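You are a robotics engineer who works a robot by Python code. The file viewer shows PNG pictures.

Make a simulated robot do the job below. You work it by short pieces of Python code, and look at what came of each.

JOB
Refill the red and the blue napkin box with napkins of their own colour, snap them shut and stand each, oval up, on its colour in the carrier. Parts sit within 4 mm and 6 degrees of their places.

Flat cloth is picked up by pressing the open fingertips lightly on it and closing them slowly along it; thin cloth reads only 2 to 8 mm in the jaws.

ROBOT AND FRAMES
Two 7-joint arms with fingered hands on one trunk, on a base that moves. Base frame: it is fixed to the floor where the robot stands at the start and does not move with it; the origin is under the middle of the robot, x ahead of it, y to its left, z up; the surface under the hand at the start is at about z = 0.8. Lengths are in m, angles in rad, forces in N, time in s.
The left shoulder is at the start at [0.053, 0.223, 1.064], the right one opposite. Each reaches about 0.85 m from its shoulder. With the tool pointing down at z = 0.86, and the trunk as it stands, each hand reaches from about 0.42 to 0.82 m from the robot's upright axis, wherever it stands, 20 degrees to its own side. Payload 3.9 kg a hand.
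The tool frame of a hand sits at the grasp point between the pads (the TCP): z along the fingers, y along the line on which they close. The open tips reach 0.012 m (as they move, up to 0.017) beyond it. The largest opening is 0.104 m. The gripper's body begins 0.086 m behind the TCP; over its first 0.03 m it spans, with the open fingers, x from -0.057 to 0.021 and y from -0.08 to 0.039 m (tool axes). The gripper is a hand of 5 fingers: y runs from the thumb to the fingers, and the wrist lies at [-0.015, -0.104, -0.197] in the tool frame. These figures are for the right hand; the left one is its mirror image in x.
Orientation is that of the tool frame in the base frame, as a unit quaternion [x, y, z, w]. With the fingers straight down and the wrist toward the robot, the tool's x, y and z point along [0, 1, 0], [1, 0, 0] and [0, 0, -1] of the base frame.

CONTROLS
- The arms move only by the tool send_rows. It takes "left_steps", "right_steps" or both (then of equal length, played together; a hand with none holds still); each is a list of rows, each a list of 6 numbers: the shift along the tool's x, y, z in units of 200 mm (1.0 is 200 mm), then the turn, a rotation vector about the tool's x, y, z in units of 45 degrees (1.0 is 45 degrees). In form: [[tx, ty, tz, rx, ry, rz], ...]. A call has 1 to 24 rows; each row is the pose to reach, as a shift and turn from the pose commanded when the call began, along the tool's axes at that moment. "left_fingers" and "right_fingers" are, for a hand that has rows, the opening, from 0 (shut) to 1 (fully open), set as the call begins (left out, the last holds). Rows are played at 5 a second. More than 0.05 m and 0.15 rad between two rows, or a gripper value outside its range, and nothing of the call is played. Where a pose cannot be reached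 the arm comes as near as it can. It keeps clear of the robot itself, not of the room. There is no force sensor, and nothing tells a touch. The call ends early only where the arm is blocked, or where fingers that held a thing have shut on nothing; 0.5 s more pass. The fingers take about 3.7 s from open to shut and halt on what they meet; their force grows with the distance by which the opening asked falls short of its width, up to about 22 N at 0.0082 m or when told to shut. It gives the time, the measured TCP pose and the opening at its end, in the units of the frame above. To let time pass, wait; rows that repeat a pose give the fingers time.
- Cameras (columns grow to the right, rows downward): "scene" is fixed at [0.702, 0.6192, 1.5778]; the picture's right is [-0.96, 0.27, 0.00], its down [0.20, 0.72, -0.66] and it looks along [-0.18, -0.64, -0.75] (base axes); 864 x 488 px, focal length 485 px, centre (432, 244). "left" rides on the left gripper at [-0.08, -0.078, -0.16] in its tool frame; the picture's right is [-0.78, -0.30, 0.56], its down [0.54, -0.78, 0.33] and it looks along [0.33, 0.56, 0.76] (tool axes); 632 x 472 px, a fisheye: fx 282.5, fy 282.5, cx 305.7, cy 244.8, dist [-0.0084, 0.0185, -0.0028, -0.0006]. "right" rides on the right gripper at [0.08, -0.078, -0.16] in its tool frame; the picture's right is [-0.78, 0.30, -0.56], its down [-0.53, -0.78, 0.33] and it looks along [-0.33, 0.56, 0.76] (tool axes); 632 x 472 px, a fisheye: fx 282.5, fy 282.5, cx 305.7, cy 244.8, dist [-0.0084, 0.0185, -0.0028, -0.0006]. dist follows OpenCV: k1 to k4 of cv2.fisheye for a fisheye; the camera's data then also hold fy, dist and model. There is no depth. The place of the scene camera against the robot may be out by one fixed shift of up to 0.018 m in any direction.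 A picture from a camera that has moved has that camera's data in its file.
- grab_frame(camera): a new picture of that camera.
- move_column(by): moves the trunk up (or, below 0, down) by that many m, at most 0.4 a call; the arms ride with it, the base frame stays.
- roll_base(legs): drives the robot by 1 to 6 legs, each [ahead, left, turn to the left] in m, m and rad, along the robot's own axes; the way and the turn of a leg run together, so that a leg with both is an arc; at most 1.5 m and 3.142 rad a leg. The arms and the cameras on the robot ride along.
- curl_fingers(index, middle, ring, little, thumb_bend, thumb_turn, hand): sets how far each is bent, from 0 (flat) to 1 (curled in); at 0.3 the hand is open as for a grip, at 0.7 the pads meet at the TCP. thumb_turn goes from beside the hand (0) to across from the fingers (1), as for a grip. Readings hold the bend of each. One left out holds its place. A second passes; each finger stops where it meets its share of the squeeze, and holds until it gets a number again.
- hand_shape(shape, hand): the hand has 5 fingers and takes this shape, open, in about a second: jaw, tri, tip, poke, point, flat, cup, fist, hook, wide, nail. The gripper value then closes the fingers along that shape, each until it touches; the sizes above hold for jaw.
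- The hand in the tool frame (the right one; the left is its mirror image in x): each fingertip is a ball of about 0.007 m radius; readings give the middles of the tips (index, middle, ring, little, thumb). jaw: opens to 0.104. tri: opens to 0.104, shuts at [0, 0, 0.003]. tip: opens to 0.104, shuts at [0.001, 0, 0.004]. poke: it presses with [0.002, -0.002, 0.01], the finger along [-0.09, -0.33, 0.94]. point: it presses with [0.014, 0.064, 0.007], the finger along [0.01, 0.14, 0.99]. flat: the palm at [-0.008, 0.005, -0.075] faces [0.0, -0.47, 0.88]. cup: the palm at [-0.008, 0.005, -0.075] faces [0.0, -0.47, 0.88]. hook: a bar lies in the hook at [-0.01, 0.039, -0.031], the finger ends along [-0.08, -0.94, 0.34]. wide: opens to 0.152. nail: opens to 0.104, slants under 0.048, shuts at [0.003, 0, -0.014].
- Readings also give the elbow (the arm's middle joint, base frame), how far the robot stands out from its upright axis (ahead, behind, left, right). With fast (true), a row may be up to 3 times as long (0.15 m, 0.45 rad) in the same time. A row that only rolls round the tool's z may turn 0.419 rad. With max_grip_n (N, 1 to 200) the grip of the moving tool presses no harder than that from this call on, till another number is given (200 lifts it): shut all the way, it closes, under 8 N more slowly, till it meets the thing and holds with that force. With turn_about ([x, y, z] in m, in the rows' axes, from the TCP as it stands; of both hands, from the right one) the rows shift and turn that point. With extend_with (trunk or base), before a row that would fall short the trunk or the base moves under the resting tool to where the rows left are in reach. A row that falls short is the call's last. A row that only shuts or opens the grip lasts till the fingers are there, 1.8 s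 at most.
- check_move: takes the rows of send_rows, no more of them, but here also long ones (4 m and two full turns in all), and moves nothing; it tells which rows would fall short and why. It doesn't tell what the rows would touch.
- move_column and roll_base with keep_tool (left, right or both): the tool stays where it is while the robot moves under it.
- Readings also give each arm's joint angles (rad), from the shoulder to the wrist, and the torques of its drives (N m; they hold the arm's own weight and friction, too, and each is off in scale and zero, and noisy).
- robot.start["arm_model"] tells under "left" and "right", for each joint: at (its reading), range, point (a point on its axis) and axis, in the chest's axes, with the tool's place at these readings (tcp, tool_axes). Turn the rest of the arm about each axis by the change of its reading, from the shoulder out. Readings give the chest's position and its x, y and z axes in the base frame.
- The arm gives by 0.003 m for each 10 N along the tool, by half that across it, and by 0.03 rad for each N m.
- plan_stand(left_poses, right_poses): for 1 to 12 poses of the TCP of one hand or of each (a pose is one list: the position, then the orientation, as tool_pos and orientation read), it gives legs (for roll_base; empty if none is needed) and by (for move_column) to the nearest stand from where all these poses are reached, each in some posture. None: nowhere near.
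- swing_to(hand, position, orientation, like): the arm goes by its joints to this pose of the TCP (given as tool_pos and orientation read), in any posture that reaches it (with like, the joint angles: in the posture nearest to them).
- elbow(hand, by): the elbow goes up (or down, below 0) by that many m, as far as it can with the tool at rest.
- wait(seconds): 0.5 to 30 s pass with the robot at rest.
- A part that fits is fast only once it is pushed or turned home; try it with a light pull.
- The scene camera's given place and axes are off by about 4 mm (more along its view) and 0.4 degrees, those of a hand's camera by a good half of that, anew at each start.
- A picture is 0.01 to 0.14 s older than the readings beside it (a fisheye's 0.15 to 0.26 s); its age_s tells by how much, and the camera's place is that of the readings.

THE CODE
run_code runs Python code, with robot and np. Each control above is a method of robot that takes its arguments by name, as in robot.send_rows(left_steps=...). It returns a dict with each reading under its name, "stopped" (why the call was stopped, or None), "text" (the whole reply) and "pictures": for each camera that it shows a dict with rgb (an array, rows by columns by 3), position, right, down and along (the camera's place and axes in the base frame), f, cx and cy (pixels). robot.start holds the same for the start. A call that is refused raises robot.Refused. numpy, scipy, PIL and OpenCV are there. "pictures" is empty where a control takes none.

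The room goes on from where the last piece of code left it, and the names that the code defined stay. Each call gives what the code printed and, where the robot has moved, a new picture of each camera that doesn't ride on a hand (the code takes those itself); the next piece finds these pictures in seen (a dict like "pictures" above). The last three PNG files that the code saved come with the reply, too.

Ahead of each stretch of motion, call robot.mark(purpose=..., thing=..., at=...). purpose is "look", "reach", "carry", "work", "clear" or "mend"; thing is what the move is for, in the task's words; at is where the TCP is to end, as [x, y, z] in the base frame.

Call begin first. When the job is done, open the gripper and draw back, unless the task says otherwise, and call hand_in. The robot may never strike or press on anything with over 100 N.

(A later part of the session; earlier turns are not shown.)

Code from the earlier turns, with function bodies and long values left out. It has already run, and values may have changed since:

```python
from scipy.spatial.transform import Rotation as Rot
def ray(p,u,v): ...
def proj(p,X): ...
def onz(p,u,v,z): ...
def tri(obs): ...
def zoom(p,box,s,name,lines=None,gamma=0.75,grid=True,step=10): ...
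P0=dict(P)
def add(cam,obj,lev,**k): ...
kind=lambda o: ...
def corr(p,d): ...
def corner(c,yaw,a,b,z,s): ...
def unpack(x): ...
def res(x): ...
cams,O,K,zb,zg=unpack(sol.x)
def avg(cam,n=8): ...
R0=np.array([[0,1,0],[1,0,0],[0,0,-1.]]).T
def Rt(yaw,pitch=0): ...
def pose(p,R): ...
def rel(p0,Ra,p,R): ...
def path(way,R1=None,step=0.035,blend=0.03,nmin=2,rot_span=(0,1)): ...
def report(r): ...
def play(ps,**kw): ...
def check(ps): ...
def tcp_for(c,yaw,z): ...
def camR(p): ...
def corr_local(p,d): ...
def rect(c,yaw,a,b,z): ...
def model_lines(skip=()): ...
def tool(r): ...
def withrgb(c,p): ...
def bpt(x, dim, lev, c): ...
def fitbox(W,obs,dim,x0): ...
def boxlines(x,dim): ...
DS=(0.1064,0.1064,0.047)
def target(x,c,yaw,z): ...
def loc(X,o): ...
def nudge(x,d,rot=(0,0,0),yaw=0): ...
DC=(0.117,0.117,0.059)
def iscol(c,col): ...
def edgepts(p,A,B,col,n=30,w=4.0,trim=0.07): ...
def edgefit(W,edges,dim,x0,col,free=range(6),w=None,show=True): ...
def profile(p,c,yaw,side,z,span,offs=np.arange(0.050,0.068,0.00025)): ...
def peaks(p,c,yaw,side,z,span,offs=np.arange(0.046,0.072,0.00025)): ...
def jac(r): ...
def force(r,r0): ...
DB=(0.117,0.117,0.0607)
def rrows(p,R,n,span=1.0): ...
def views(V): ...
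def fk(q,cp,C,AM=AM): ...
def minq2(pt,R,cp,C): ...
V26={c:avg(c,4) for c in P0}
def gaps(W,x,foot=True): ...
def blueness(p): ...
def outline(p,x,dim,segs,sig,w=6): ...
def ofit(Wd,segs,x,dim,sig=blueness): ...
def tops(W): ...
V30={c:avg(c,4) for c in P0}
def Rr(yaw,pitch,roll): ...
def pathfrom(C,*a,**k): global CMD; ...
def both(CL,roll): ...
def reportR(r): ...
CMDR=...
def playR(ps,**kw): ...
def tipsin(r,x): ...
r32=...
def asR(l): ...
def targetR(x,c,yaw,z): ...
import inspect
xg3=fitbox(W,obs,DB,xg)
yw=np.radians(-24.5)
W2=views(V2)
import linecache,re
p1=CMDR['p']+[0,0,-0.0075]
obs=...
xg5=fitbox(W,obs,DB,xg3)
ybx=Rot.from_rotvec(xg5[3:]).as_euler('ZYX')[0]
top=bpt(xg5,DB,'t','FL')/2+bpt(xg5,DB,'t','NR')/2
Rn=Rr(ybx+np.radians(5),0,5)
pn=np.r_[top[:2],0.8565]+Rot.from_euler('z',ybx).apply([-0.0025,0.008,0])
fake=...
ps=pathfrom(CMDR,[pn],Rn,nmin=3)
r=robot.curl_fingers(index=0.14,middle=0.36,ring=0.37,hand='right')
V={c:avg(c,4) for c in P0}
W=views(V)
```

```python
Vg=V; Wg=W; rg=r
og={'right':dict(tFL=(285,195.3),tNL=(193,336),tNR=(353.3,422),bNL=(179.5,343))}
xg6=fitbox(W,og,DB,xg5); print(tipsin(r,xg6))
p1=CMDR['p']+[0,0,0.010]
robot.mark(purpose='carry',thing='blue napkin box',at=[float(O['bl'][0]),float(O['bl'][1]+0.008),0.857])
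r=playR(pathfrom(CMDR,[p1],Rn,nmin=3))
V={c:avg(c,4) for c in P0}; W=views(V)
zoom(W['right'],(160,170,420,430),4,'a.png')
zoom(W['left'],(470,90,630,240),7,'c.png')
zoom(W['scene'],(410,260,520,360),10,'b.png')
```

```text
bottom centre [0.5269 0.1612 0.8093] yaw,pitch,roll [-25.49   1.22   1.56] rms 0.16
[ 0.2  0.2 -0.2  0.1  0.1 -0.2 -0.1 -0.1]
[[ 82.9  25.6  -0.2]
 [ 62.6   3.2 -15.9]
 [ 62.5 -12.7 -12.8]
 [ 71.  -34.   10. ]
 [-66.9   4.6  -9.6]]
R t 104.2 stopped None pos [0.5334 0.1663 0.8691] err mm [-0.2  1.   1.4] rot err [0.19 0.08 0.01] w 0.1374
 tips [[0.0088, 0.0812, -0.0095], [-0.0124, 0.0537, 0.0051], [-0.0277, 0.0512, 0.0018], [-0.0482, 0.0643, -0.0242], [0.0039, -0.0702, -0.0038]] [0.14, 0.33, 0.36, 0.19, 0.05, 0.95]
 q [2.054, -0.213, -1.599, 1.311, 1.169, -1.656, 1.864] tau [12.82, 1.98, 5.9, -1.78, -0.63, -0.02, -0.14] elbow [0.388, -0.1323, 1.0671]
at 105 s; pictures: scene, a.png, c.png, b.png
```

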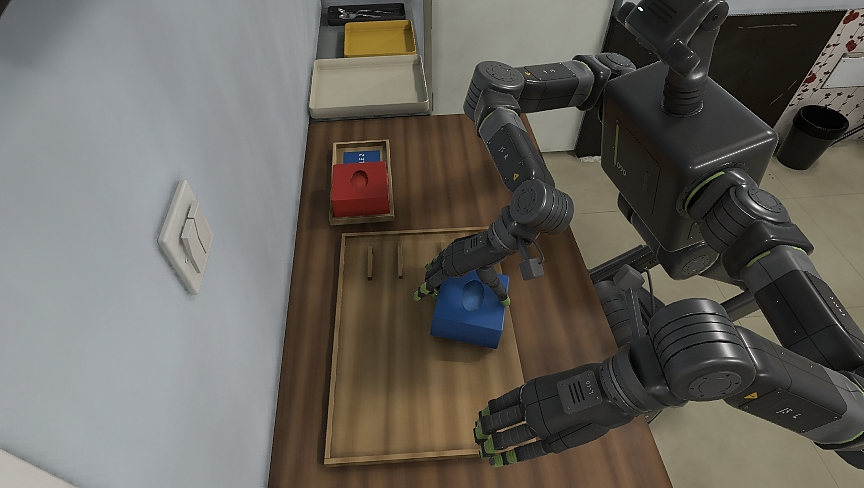

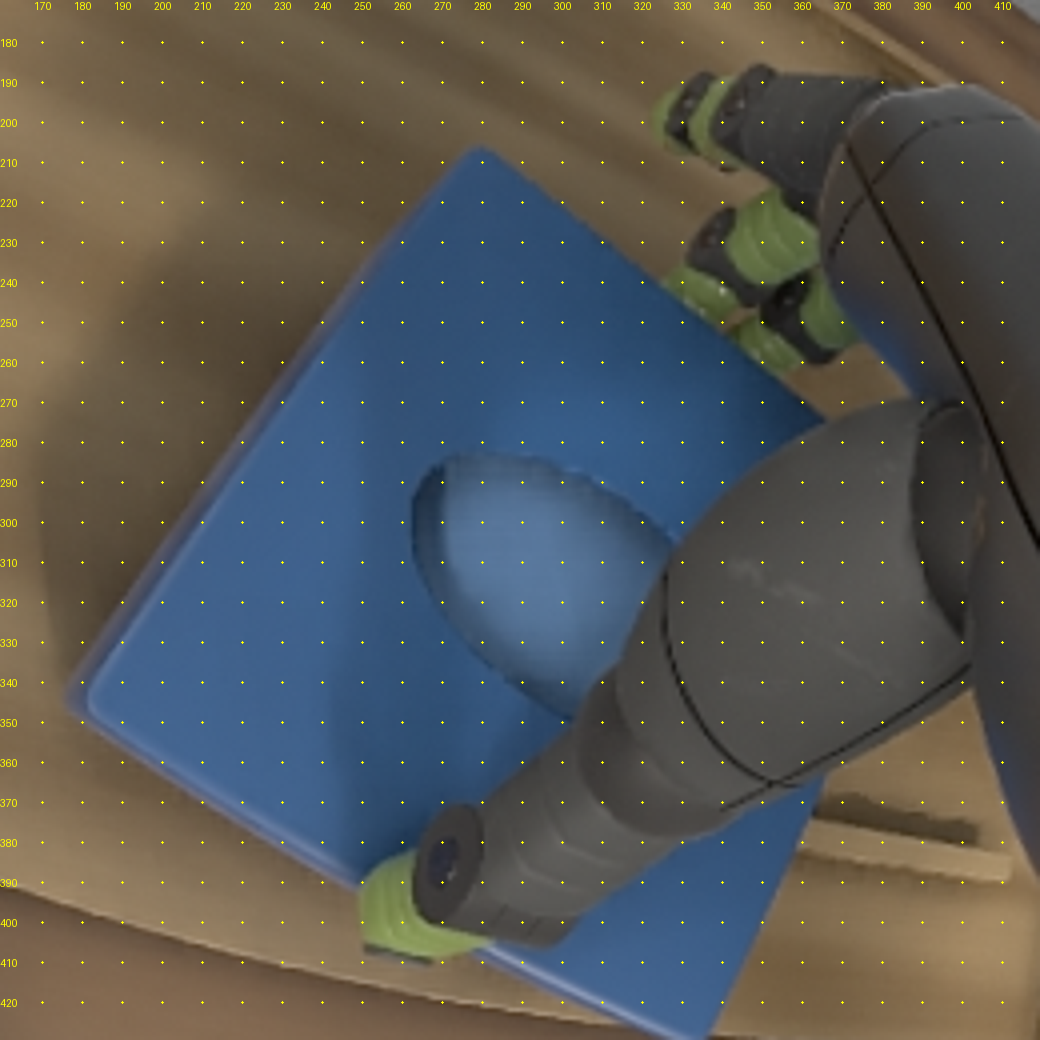

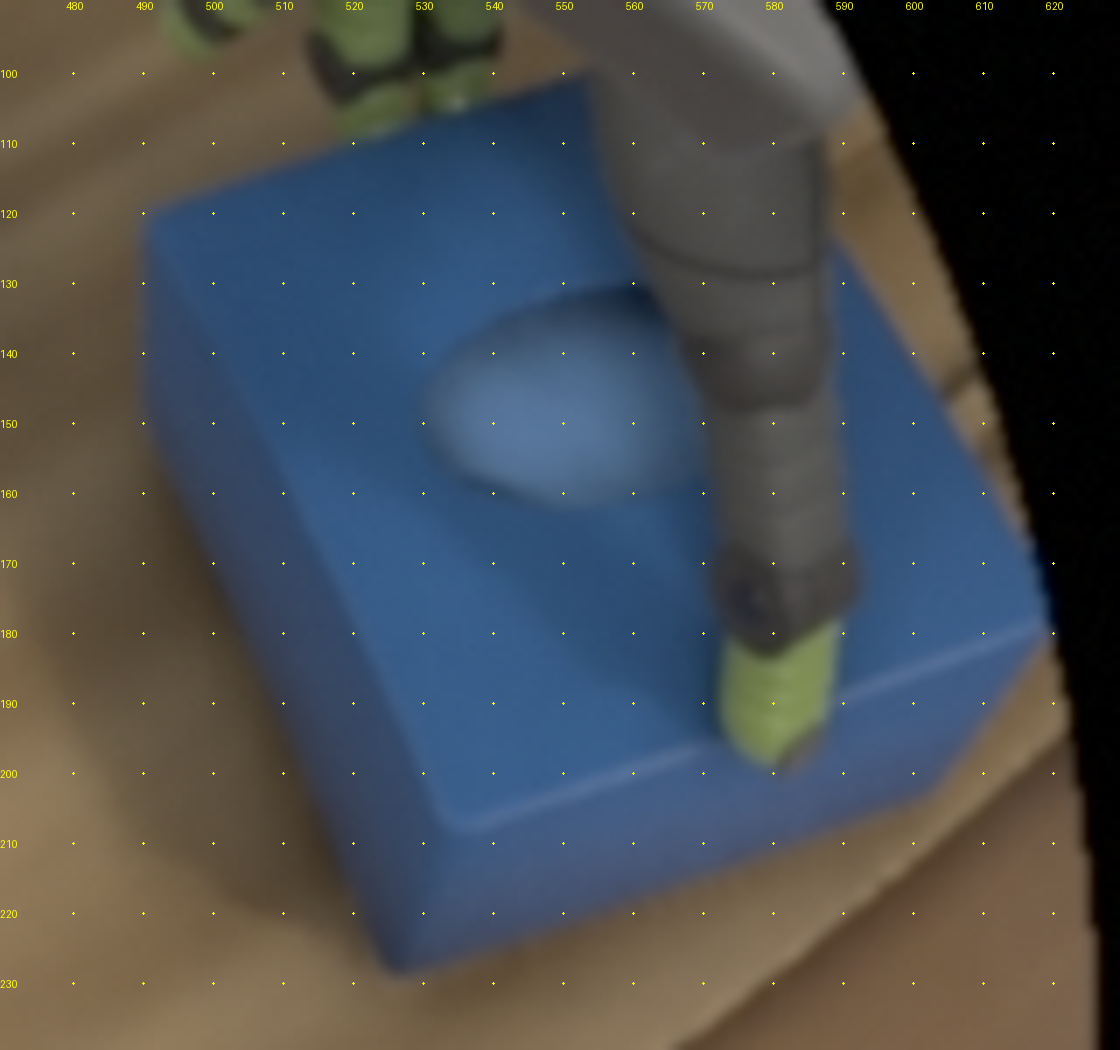

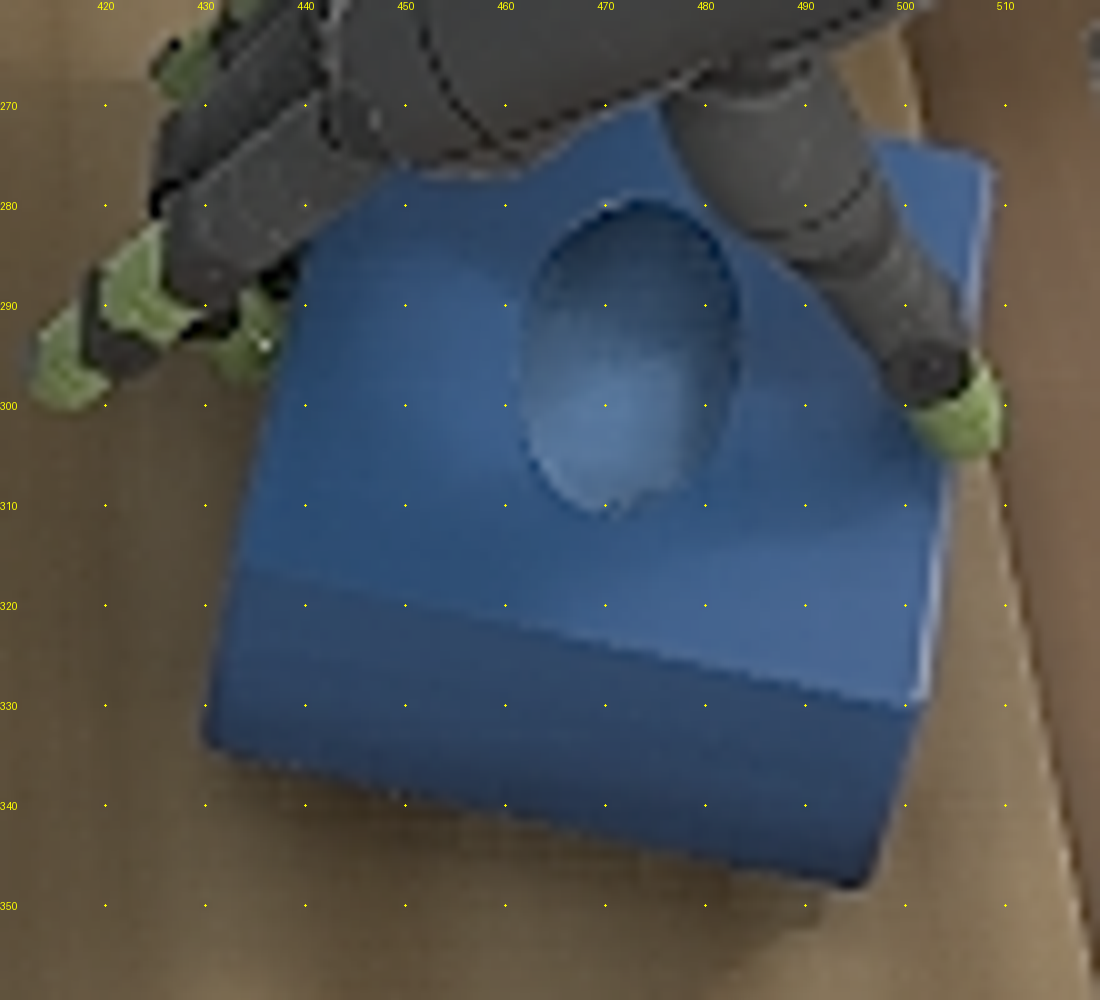

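```python
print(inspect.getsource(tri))
print(r32)
Ws=W; rs=r
o={'right':dict(tFL=(279,204),tNL=(179.7,346),tNR=(335,432),bNL=(174.3,344.3)),
'left':dict(tFL=(490,119.5),tNL=(534,209),tNR=(620,178),bNL=(525,229.7),bNR=(602,203)),
'scene':dict(tFL=(432.5,316),tNL=(502.3,330.3),tNR=(509,275.7),bNL=(496,349),bFL=(429.3,334.3))}
xs7=fitbox(W,o,DB,xg5); print(tipsin(r,xs7)); print([ (k,bpt(xs7,DB,'b',k).round(4)) for k in ['FL','NL','FR','NR']])
zoom(W['right'],(240,350,320,420),12,'a.png',gamma=0.6)
zoom(W['scene'],(485,280,520,315),28,'b.png',gamma=0.6)
zoom(W['left'],(550,150,610,210),15,'c.png',gamma=0.6)
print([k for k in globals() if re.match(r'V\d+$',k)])
```

```text
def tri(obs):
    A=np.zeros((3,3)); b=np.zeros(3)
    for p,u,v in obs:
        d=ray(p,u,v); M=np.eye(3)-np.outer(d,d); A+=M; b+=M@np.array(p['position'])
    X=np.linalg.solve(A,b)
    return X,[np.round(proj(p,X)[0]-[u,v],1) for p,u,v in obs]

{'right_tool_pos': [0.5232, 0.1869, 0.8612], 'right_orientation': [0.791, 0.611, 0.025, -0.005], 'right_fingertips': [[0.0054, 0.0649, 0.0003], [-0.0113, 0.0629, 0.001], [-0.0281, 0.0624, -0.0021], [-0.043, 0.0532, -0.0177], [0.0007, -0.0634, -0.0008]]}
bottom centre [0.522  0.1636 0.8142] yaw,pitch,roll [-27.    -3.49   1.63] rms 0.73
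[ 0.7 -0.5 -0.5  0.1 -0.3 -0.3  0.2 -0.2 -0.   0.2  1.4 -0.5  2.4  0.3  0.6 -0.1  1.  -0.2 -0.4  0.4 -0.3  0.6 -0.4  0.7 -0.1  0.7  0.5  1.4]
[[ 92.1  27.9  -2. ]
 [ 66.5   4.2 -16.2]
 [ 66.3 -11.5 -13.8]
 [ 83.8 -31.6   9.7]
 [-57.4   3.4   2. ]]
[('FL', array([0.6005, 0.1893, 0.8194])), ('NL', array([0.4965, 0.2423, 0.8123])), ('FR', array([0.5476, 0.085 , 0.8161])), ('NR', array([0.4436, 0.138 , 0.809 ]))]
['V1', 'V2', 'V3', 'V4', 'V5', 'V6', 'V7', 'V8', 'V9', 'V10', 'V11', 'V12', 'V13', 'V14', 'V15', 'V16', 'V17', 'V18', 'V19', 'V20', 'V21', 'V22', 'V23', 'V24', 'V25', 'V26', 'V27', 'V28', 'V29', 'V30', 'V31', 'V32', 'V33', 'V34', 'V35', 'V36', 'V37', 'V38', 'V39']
at 105 s; pictures: a.png, b.png, c.png
```

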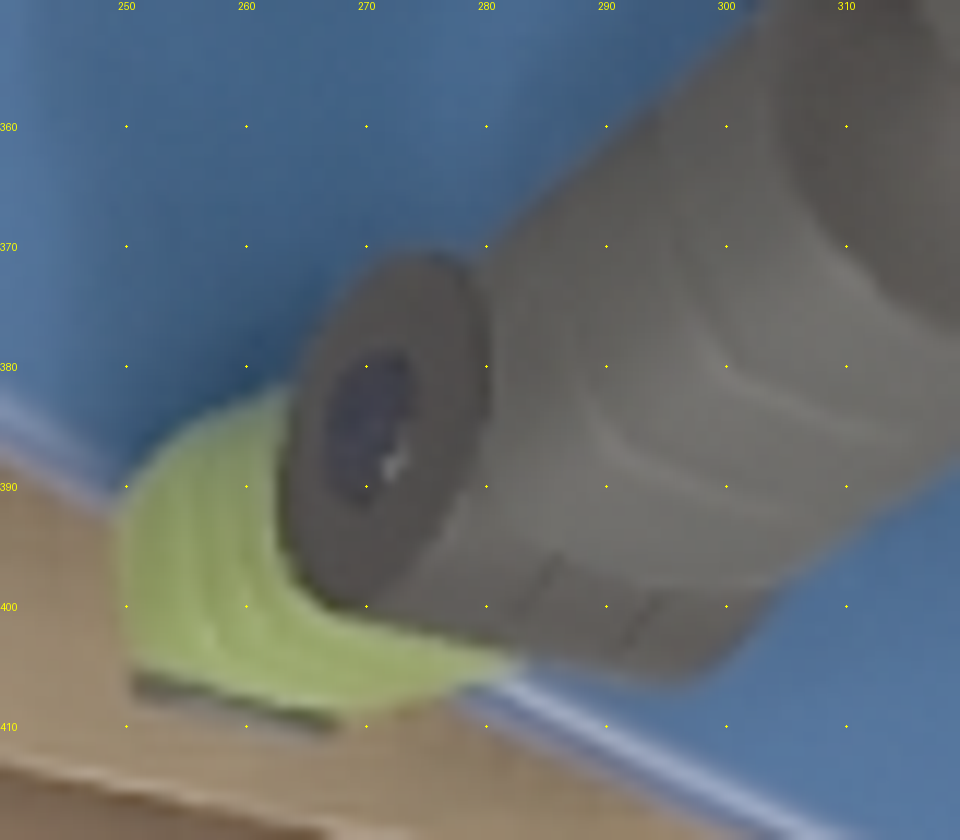

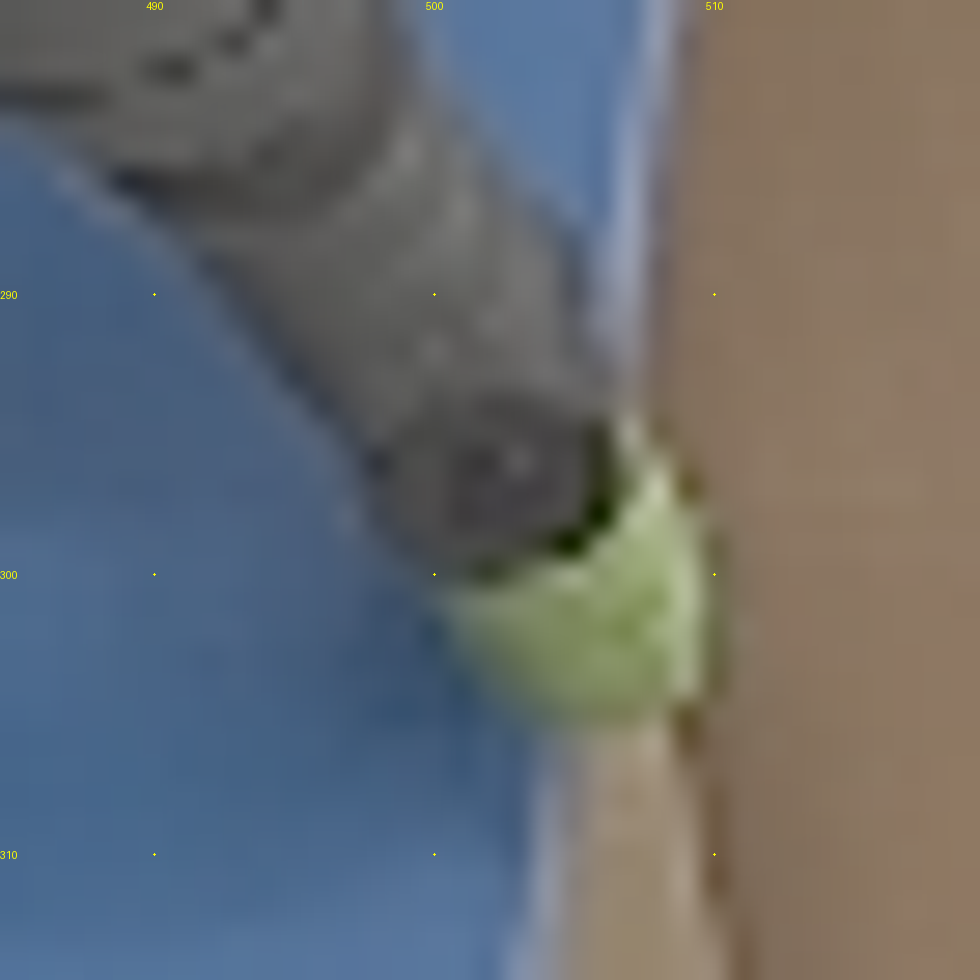

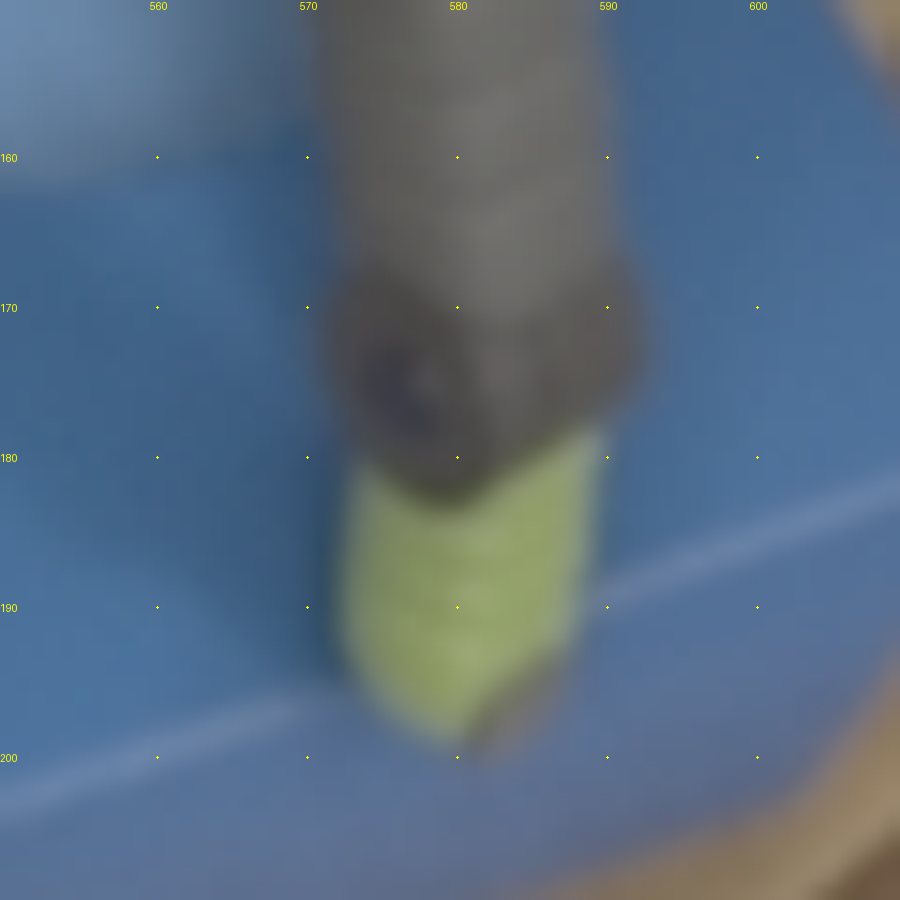

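```python
def intool(Wv,X,cam='right'):
    p=Wv[cam]; C=np.array([p['right'],p['down'],p['along']]).T
    s=1 if cam=='right' else -1
    Ct=np.array([[-0.78,0.30*s,-0.56*s],[-0.535*s,-0.78,0.33],[-0.33*s,0.56,0.76]]).T
    u,_,vt=np.linalg.svd(Ct); Ct=u@vt
    return ((Ct@C.T@(np.array(X)-np.array(p['position'])))+[0.08*s,-0.078,-0.16])*1000
tp=np.array(r['right_tool_pos']); tR=Rot.from_quat(r['right_orientation'])
def T(X): return (tR.inv().apply(X-tp)*1000).round(1)
D,e=tri([(W['right'],271.5,385.5),(W['left'],576.7,174.7),(W['scene'],502.2,296.6)]); print('disc',T(D),e)
K,e=tri([(W['right'],285,388.5),(W['left'],581.7,173.5),(W['scene'],502.5,295)]); print('knuckle',T(K),e)
Tp,e=tri([(W['right'],261,397),(W['left'],580,191.5),(W['scene'],505.8,301.7)]); print('tip',T(Tp),e)
tips=tp+tR.apply(r['right_fingertips'])
for c in W: print(c,proj(W[c],tips).round(1))
W26=views(V26); W30=views(V30)
zoom(W30['left'],(180,160,460,440),4,'a.png',gamma=0.7)
zoom(W30['scene'],(405,250,525,360),9,'b.png',gamma=0.7)
zoom(W30['right'],(0,60,260,300),4,'c.png',gamma=0.7)
```

```text
disc [ 12.8 -63.6 -29.6] [array([ 0.9, -2. ]), array([ 0.8, -0.5]), array([0.6, 0.6])]
knuckle [  4.5 -63.5 -26.3] [array([-2.2, -0.6]), array([ 0.6, -0.2]), array([-0.2, -0.3])]
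tip [  6.2 -71.6  -9.1] [array([ 0.1, -0.3]), array([ 0.5, -0.9]), array([0.2, 0.6])]
left [[498.9  95. ]
 [524.4 111.9]
 [534.8 107.7]
 [541.8  81. ]
 [579.7 191.6]]
right [[328.5 201.9]
 [328.5 248.4]
 [344.1 259.4]
 [386.2 249.9]
 [261.3 394.6]]
scene [[416.3 298.4]
 [433.1 295.3]
 [435.1 287.6]
 [428.6 268.8]
 [504.8 303.2]]
at 105 s; pictures: a.png, b.png, c.png
```

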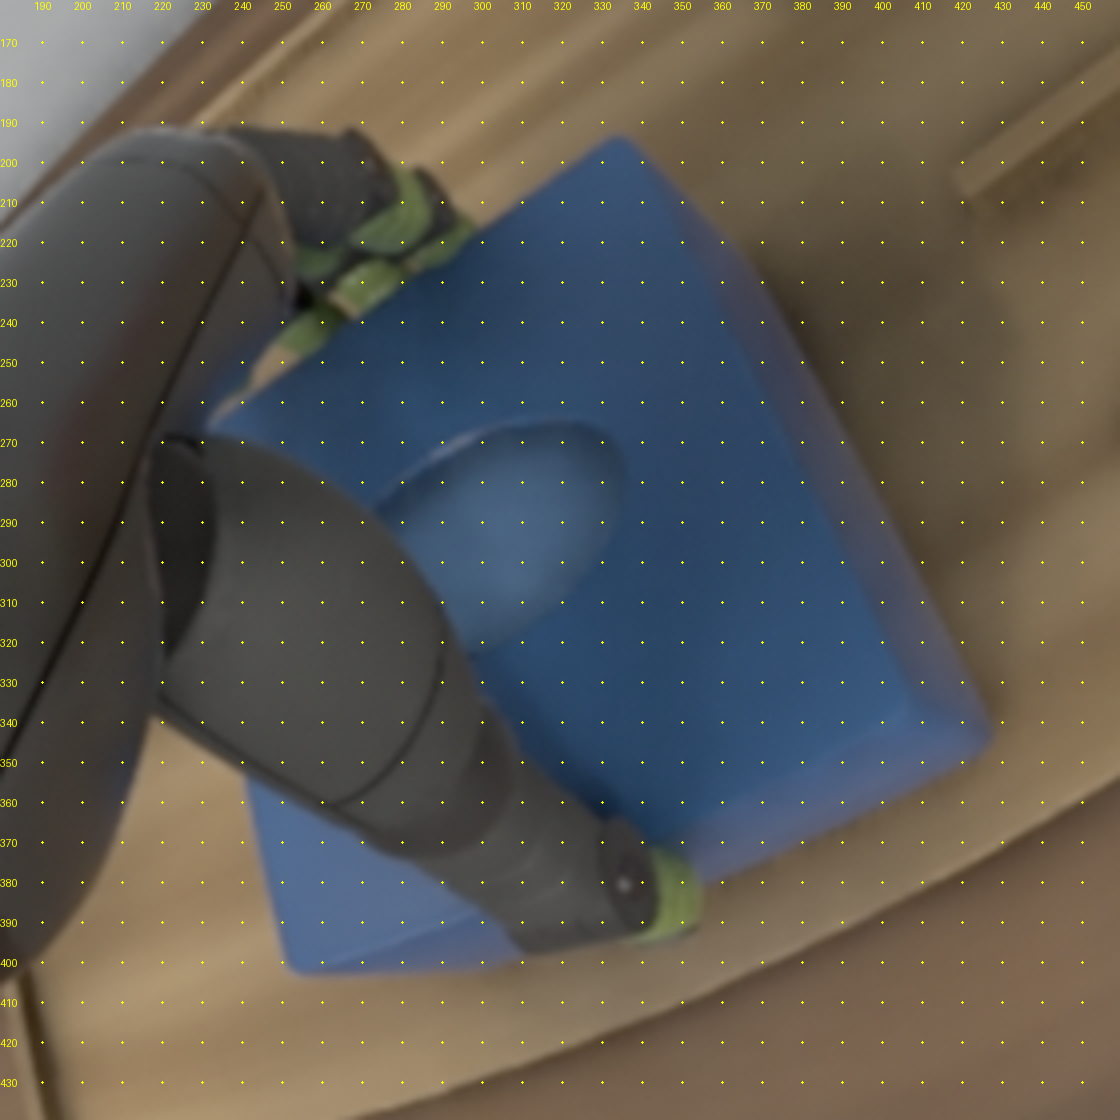

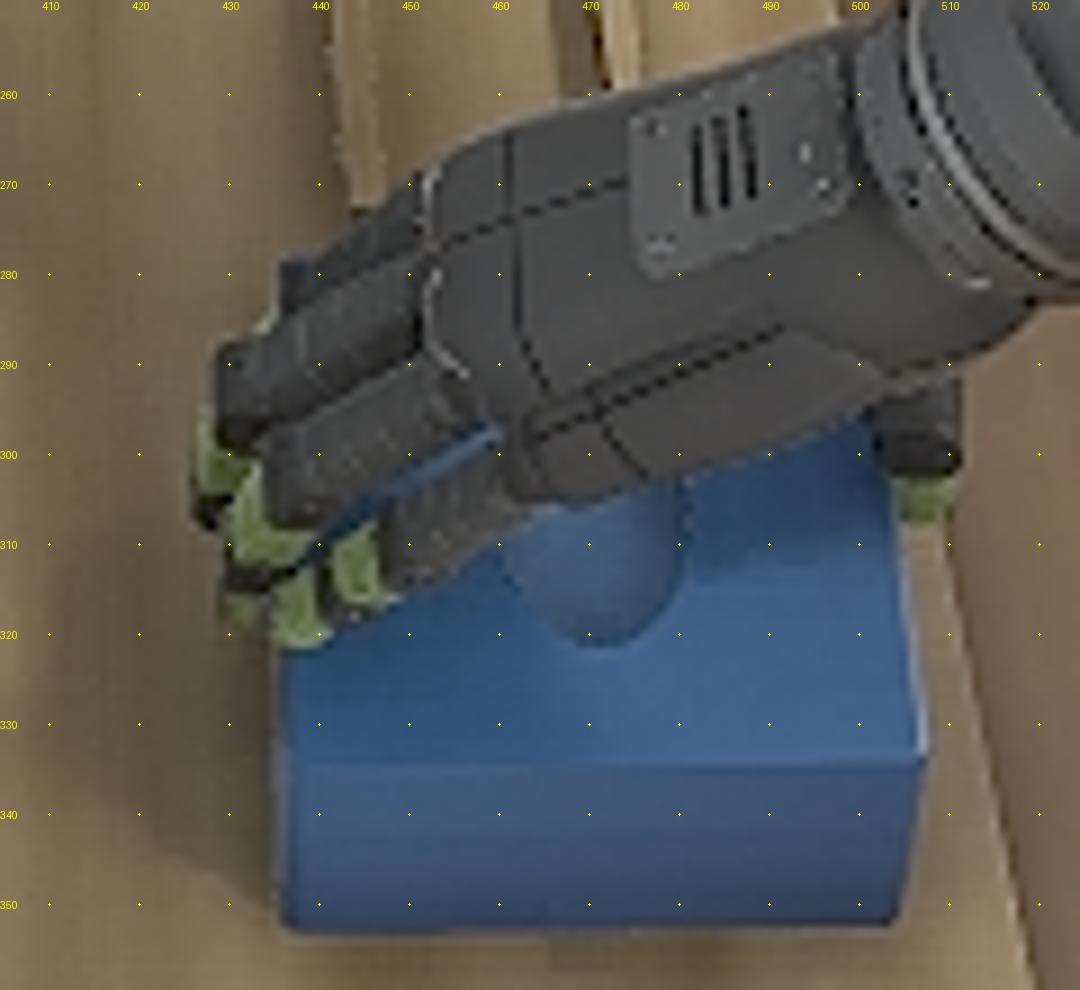

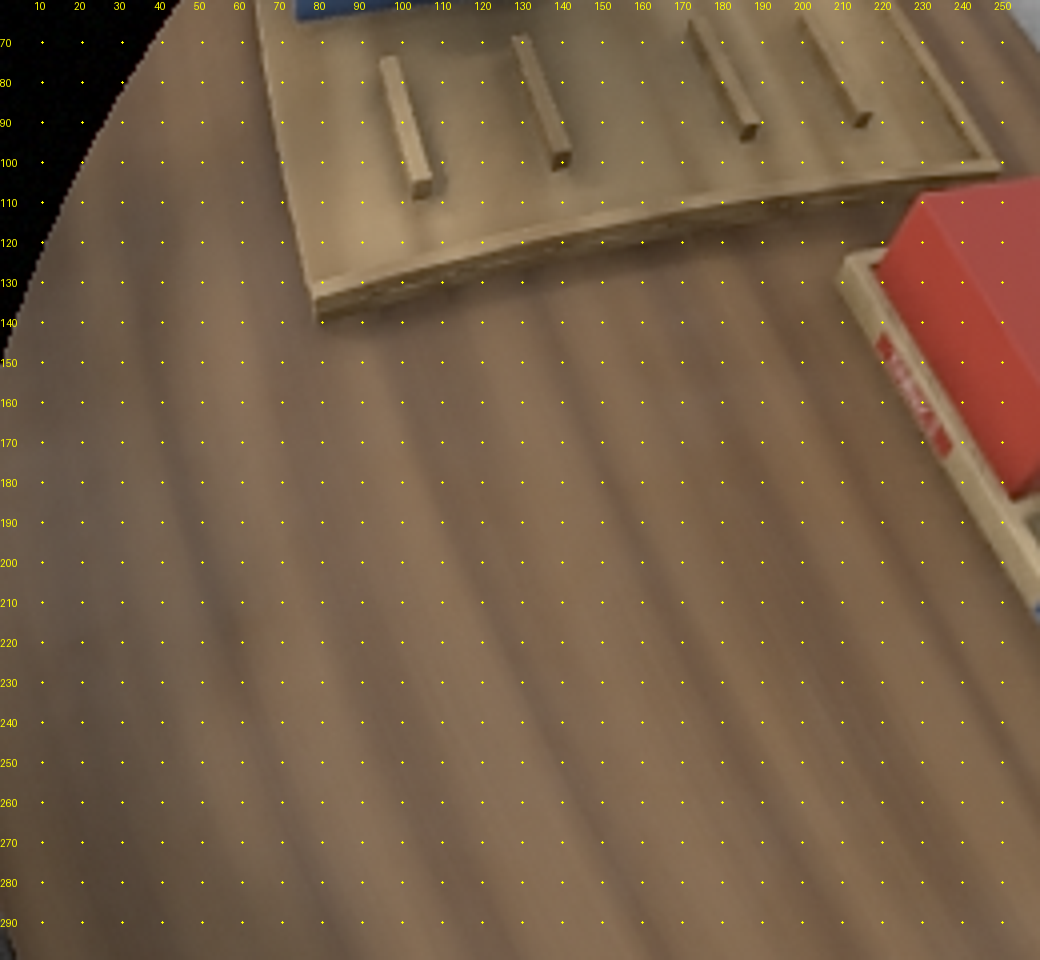

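```python
print('DS',DS,'DC',DC)
def inbox(X,x): return (Rot.from_rotvec(x[3:]).inv().apply(np.array(X)-x[:3])*1000-[0,0,60.7]).round(1)
def ontop(p,u,v,x):
    n=Rot.from_rotvec(x[3:]).apply([0,0,1]); c=x[:3]+n*DB[2]; d=ray(p,u,v); o=np.array(p['position'])
    return inbox(o+d*((c-o)@n)/(d@n),x)
for uv in [(474,279.3),(483.5,292),(470.5,311.3),(461.6,297),(480,305),(464.5,285)]: print(uv,ontop(W['scene'],*uv,xs7))
for uv in [(262.3,300),(279,282.5),(305,287.5),(326,303),(275,329),(302,349)]: print(uv,ontop(W['right'],*uv,xs7))
# slants in the pure wide grip (t=99)
f=lambda o:intool(W2,tri([(W2[c],*uv) for c,uv in o.items()])[0]).round(1)
print('thumb disc',f(dict(right=(276.5,381),left=(567.7,174.5),scene=(499.5,299.7))),'tip',f(dict(right=(268,390.5),left=(572.5,188),scene=(500.3,303.8))))
print('index disc',f(dict(right=(321,217),scene=(428.5,296.5))),'tip',f(dict(right=(321,223),scene=(425.5,297.5))))
zoom(W['right'],(250,270,340,360),11,'a.png',gamma=0.7)
zoom(W['scene'],(455,272,490,318),22,'b.png',gamma=0.7)
zoom(W['left'],(515,115,585,175),14,'c.png',gamma=0.7)
```

```text
DS (0.1064, 0.1064, 0.047) DC (0.117, 0.117, 0.059)
(474, 279.3) [  1.5 -36.3   0. ]
(483.5, 292) [-18.7 -12.6   0. ]
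(470.5, 311.3) [-2.4 32.9  0. ]
(461.6, 297) [16.9  7.4  0. ]
(480, 305) [-16.3  16.2   0. ]
(464.5, 285) [ 16.  -19.5   0. ]
(262.3, 300) [-6.7 32.1  0. ]
(279, 282.5) [ 9.6 28.8  0. ]
(305, 287.5) [18.  11.6  0. ]
(326, 303) [18.  -7.4  0. ]
(275, 329) [-17.5  15.6  -0. ]
(302, 349) [-18.8  -6.9   0. ]
thumb disc [ 10.5 -62.6 -30.9] tip [  0.5 -66.5  -5.9]
index disc [ 12.6  56.3 -16.8] tip [ 5.5 62.9 -3.6]
at 105 s; pictures: a.png, b.png, c.png
```

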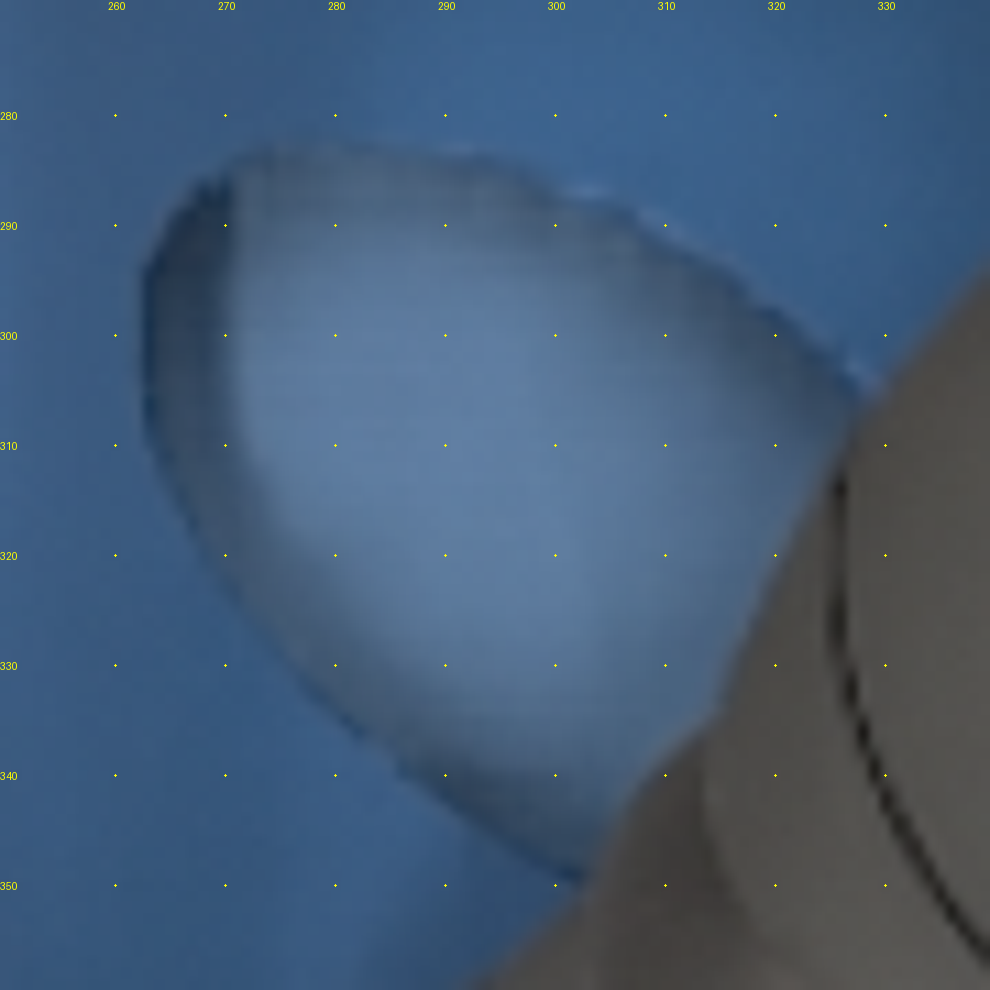

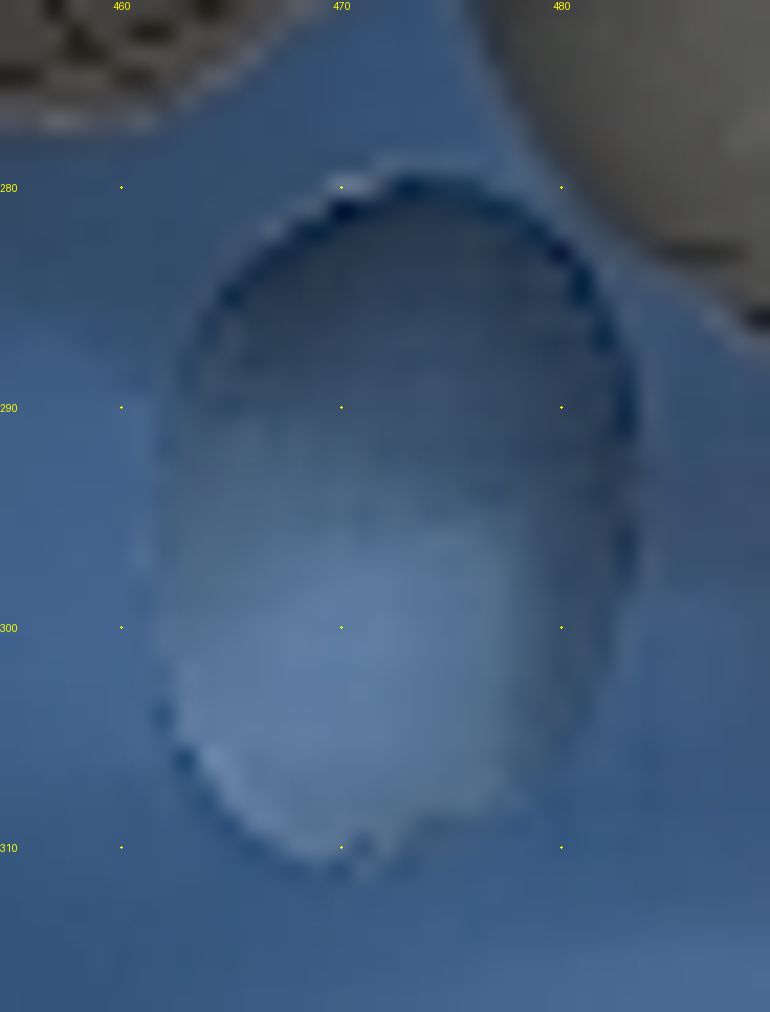

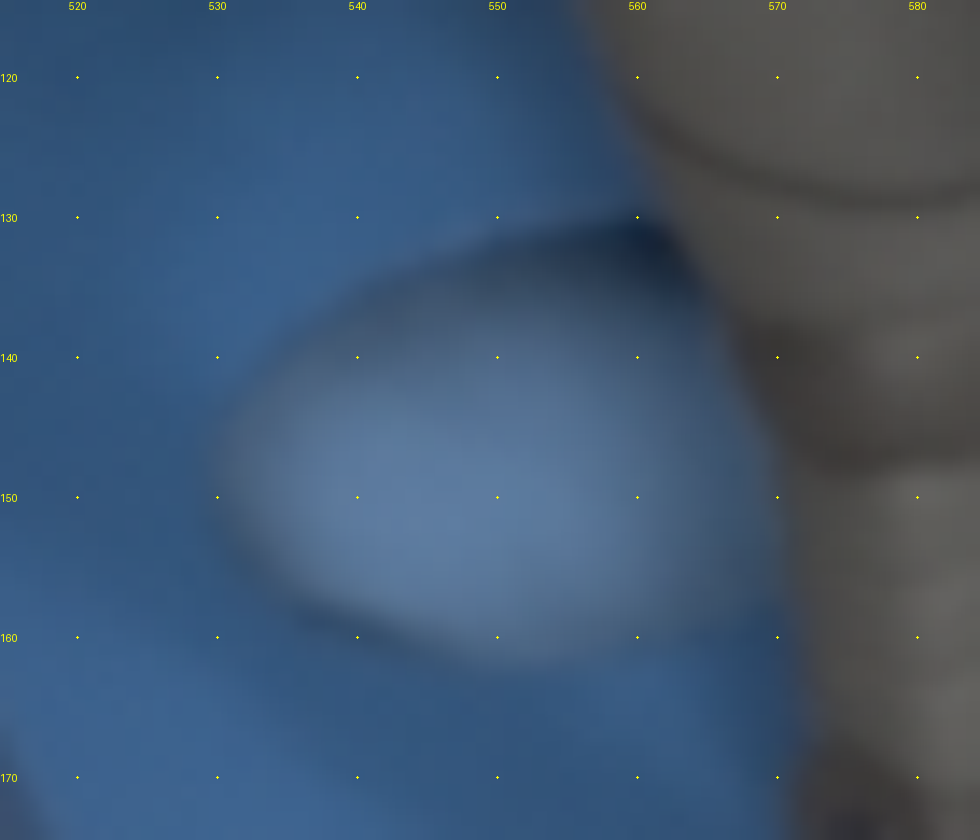

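```python
yh=Rot.from_matrix(CMDR['R']@R0.T).as_euler('ZYX')[0]; print(np.degrees(yh))
th=np.array([0.004,-0.070,-0.004]); Rp=Rr(yh,4,5); p1=CMDR['p']+CMDR['R']@th-Rp@th
robot.mark(purpose='mend',thing='blue napkin box',at=[float(v) for v in p1])
r=playR(pathfrom(CMDR,[p1],Rp,nmin=2))
Rn=Rr(yh,0,5)
c=np.array([0.5225,0.1635]); ybx=np.radians(-27)
p2=np.r_[c,0.886]+Rot.from_euler('z',ybx).apply([-0.009,0.009,0])
ps=[(p1+[0,0,0.001],Rp),(p1+[0,0,0.002],Rp)]+pathfrom({'p':p1+[0,0,0.002],'R':Rp},[np.r_[p1[:2],0.880],p2],Rn,nmin=4,blend=0.008)
ck=robot.check_move(right_steps=[rel(CMDR['p'],CMDR['R'],*a) for a in ps])['text']; print(ck)
V={c:avg(c,4) for c in P0}; W=views(V)
zoom(W['right'],(160,170,420,440),4,'a.png')
zoom(W['left'],(470,90,630,240),7,'c.png')
zoom(W['scene'],(410,260,520,360),10,'b.png')
```

```text
-19.31346666284463
R t 105.4 stopped None pos [0.5339 0.1681 0.8661] err mm [0.7 2.7 3.3] rot err [-0.13  0.24  0.1 ] w 0.1378
 tips [[0.0088, 0.0812, -0.0095], [-0.0107, 0.0494, 0.006], [-0.0273, 0.0469, 0.0024], [-0.0482, 0.0643, -0.0242], [0.0037, -0.072, -0.0033]] [0.14, 0.37, 0.39, 0.19, 0.13, 0.94]
 q [2.032, -0.209, -1.574, 1.269, 1.206, -1.648, 1.82] tau [13.36, 1.51, 5.85, -1.3, -0.52, 0.07, -0.09] elbow [0.3893, -0.1334, 1.0594]
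every row is in reach
right fingertips at the last pose, as now bent (base frame): [[0.598, 0.158, 0.896], [0.562, 0.151, 0.88], [0.554, 0.136, 0.882], [0.563, 0.109, 0.906], [0.452, 0.204, 0.89]]
at 105 s; pictures: scene, a.png, c.png, b.png
```

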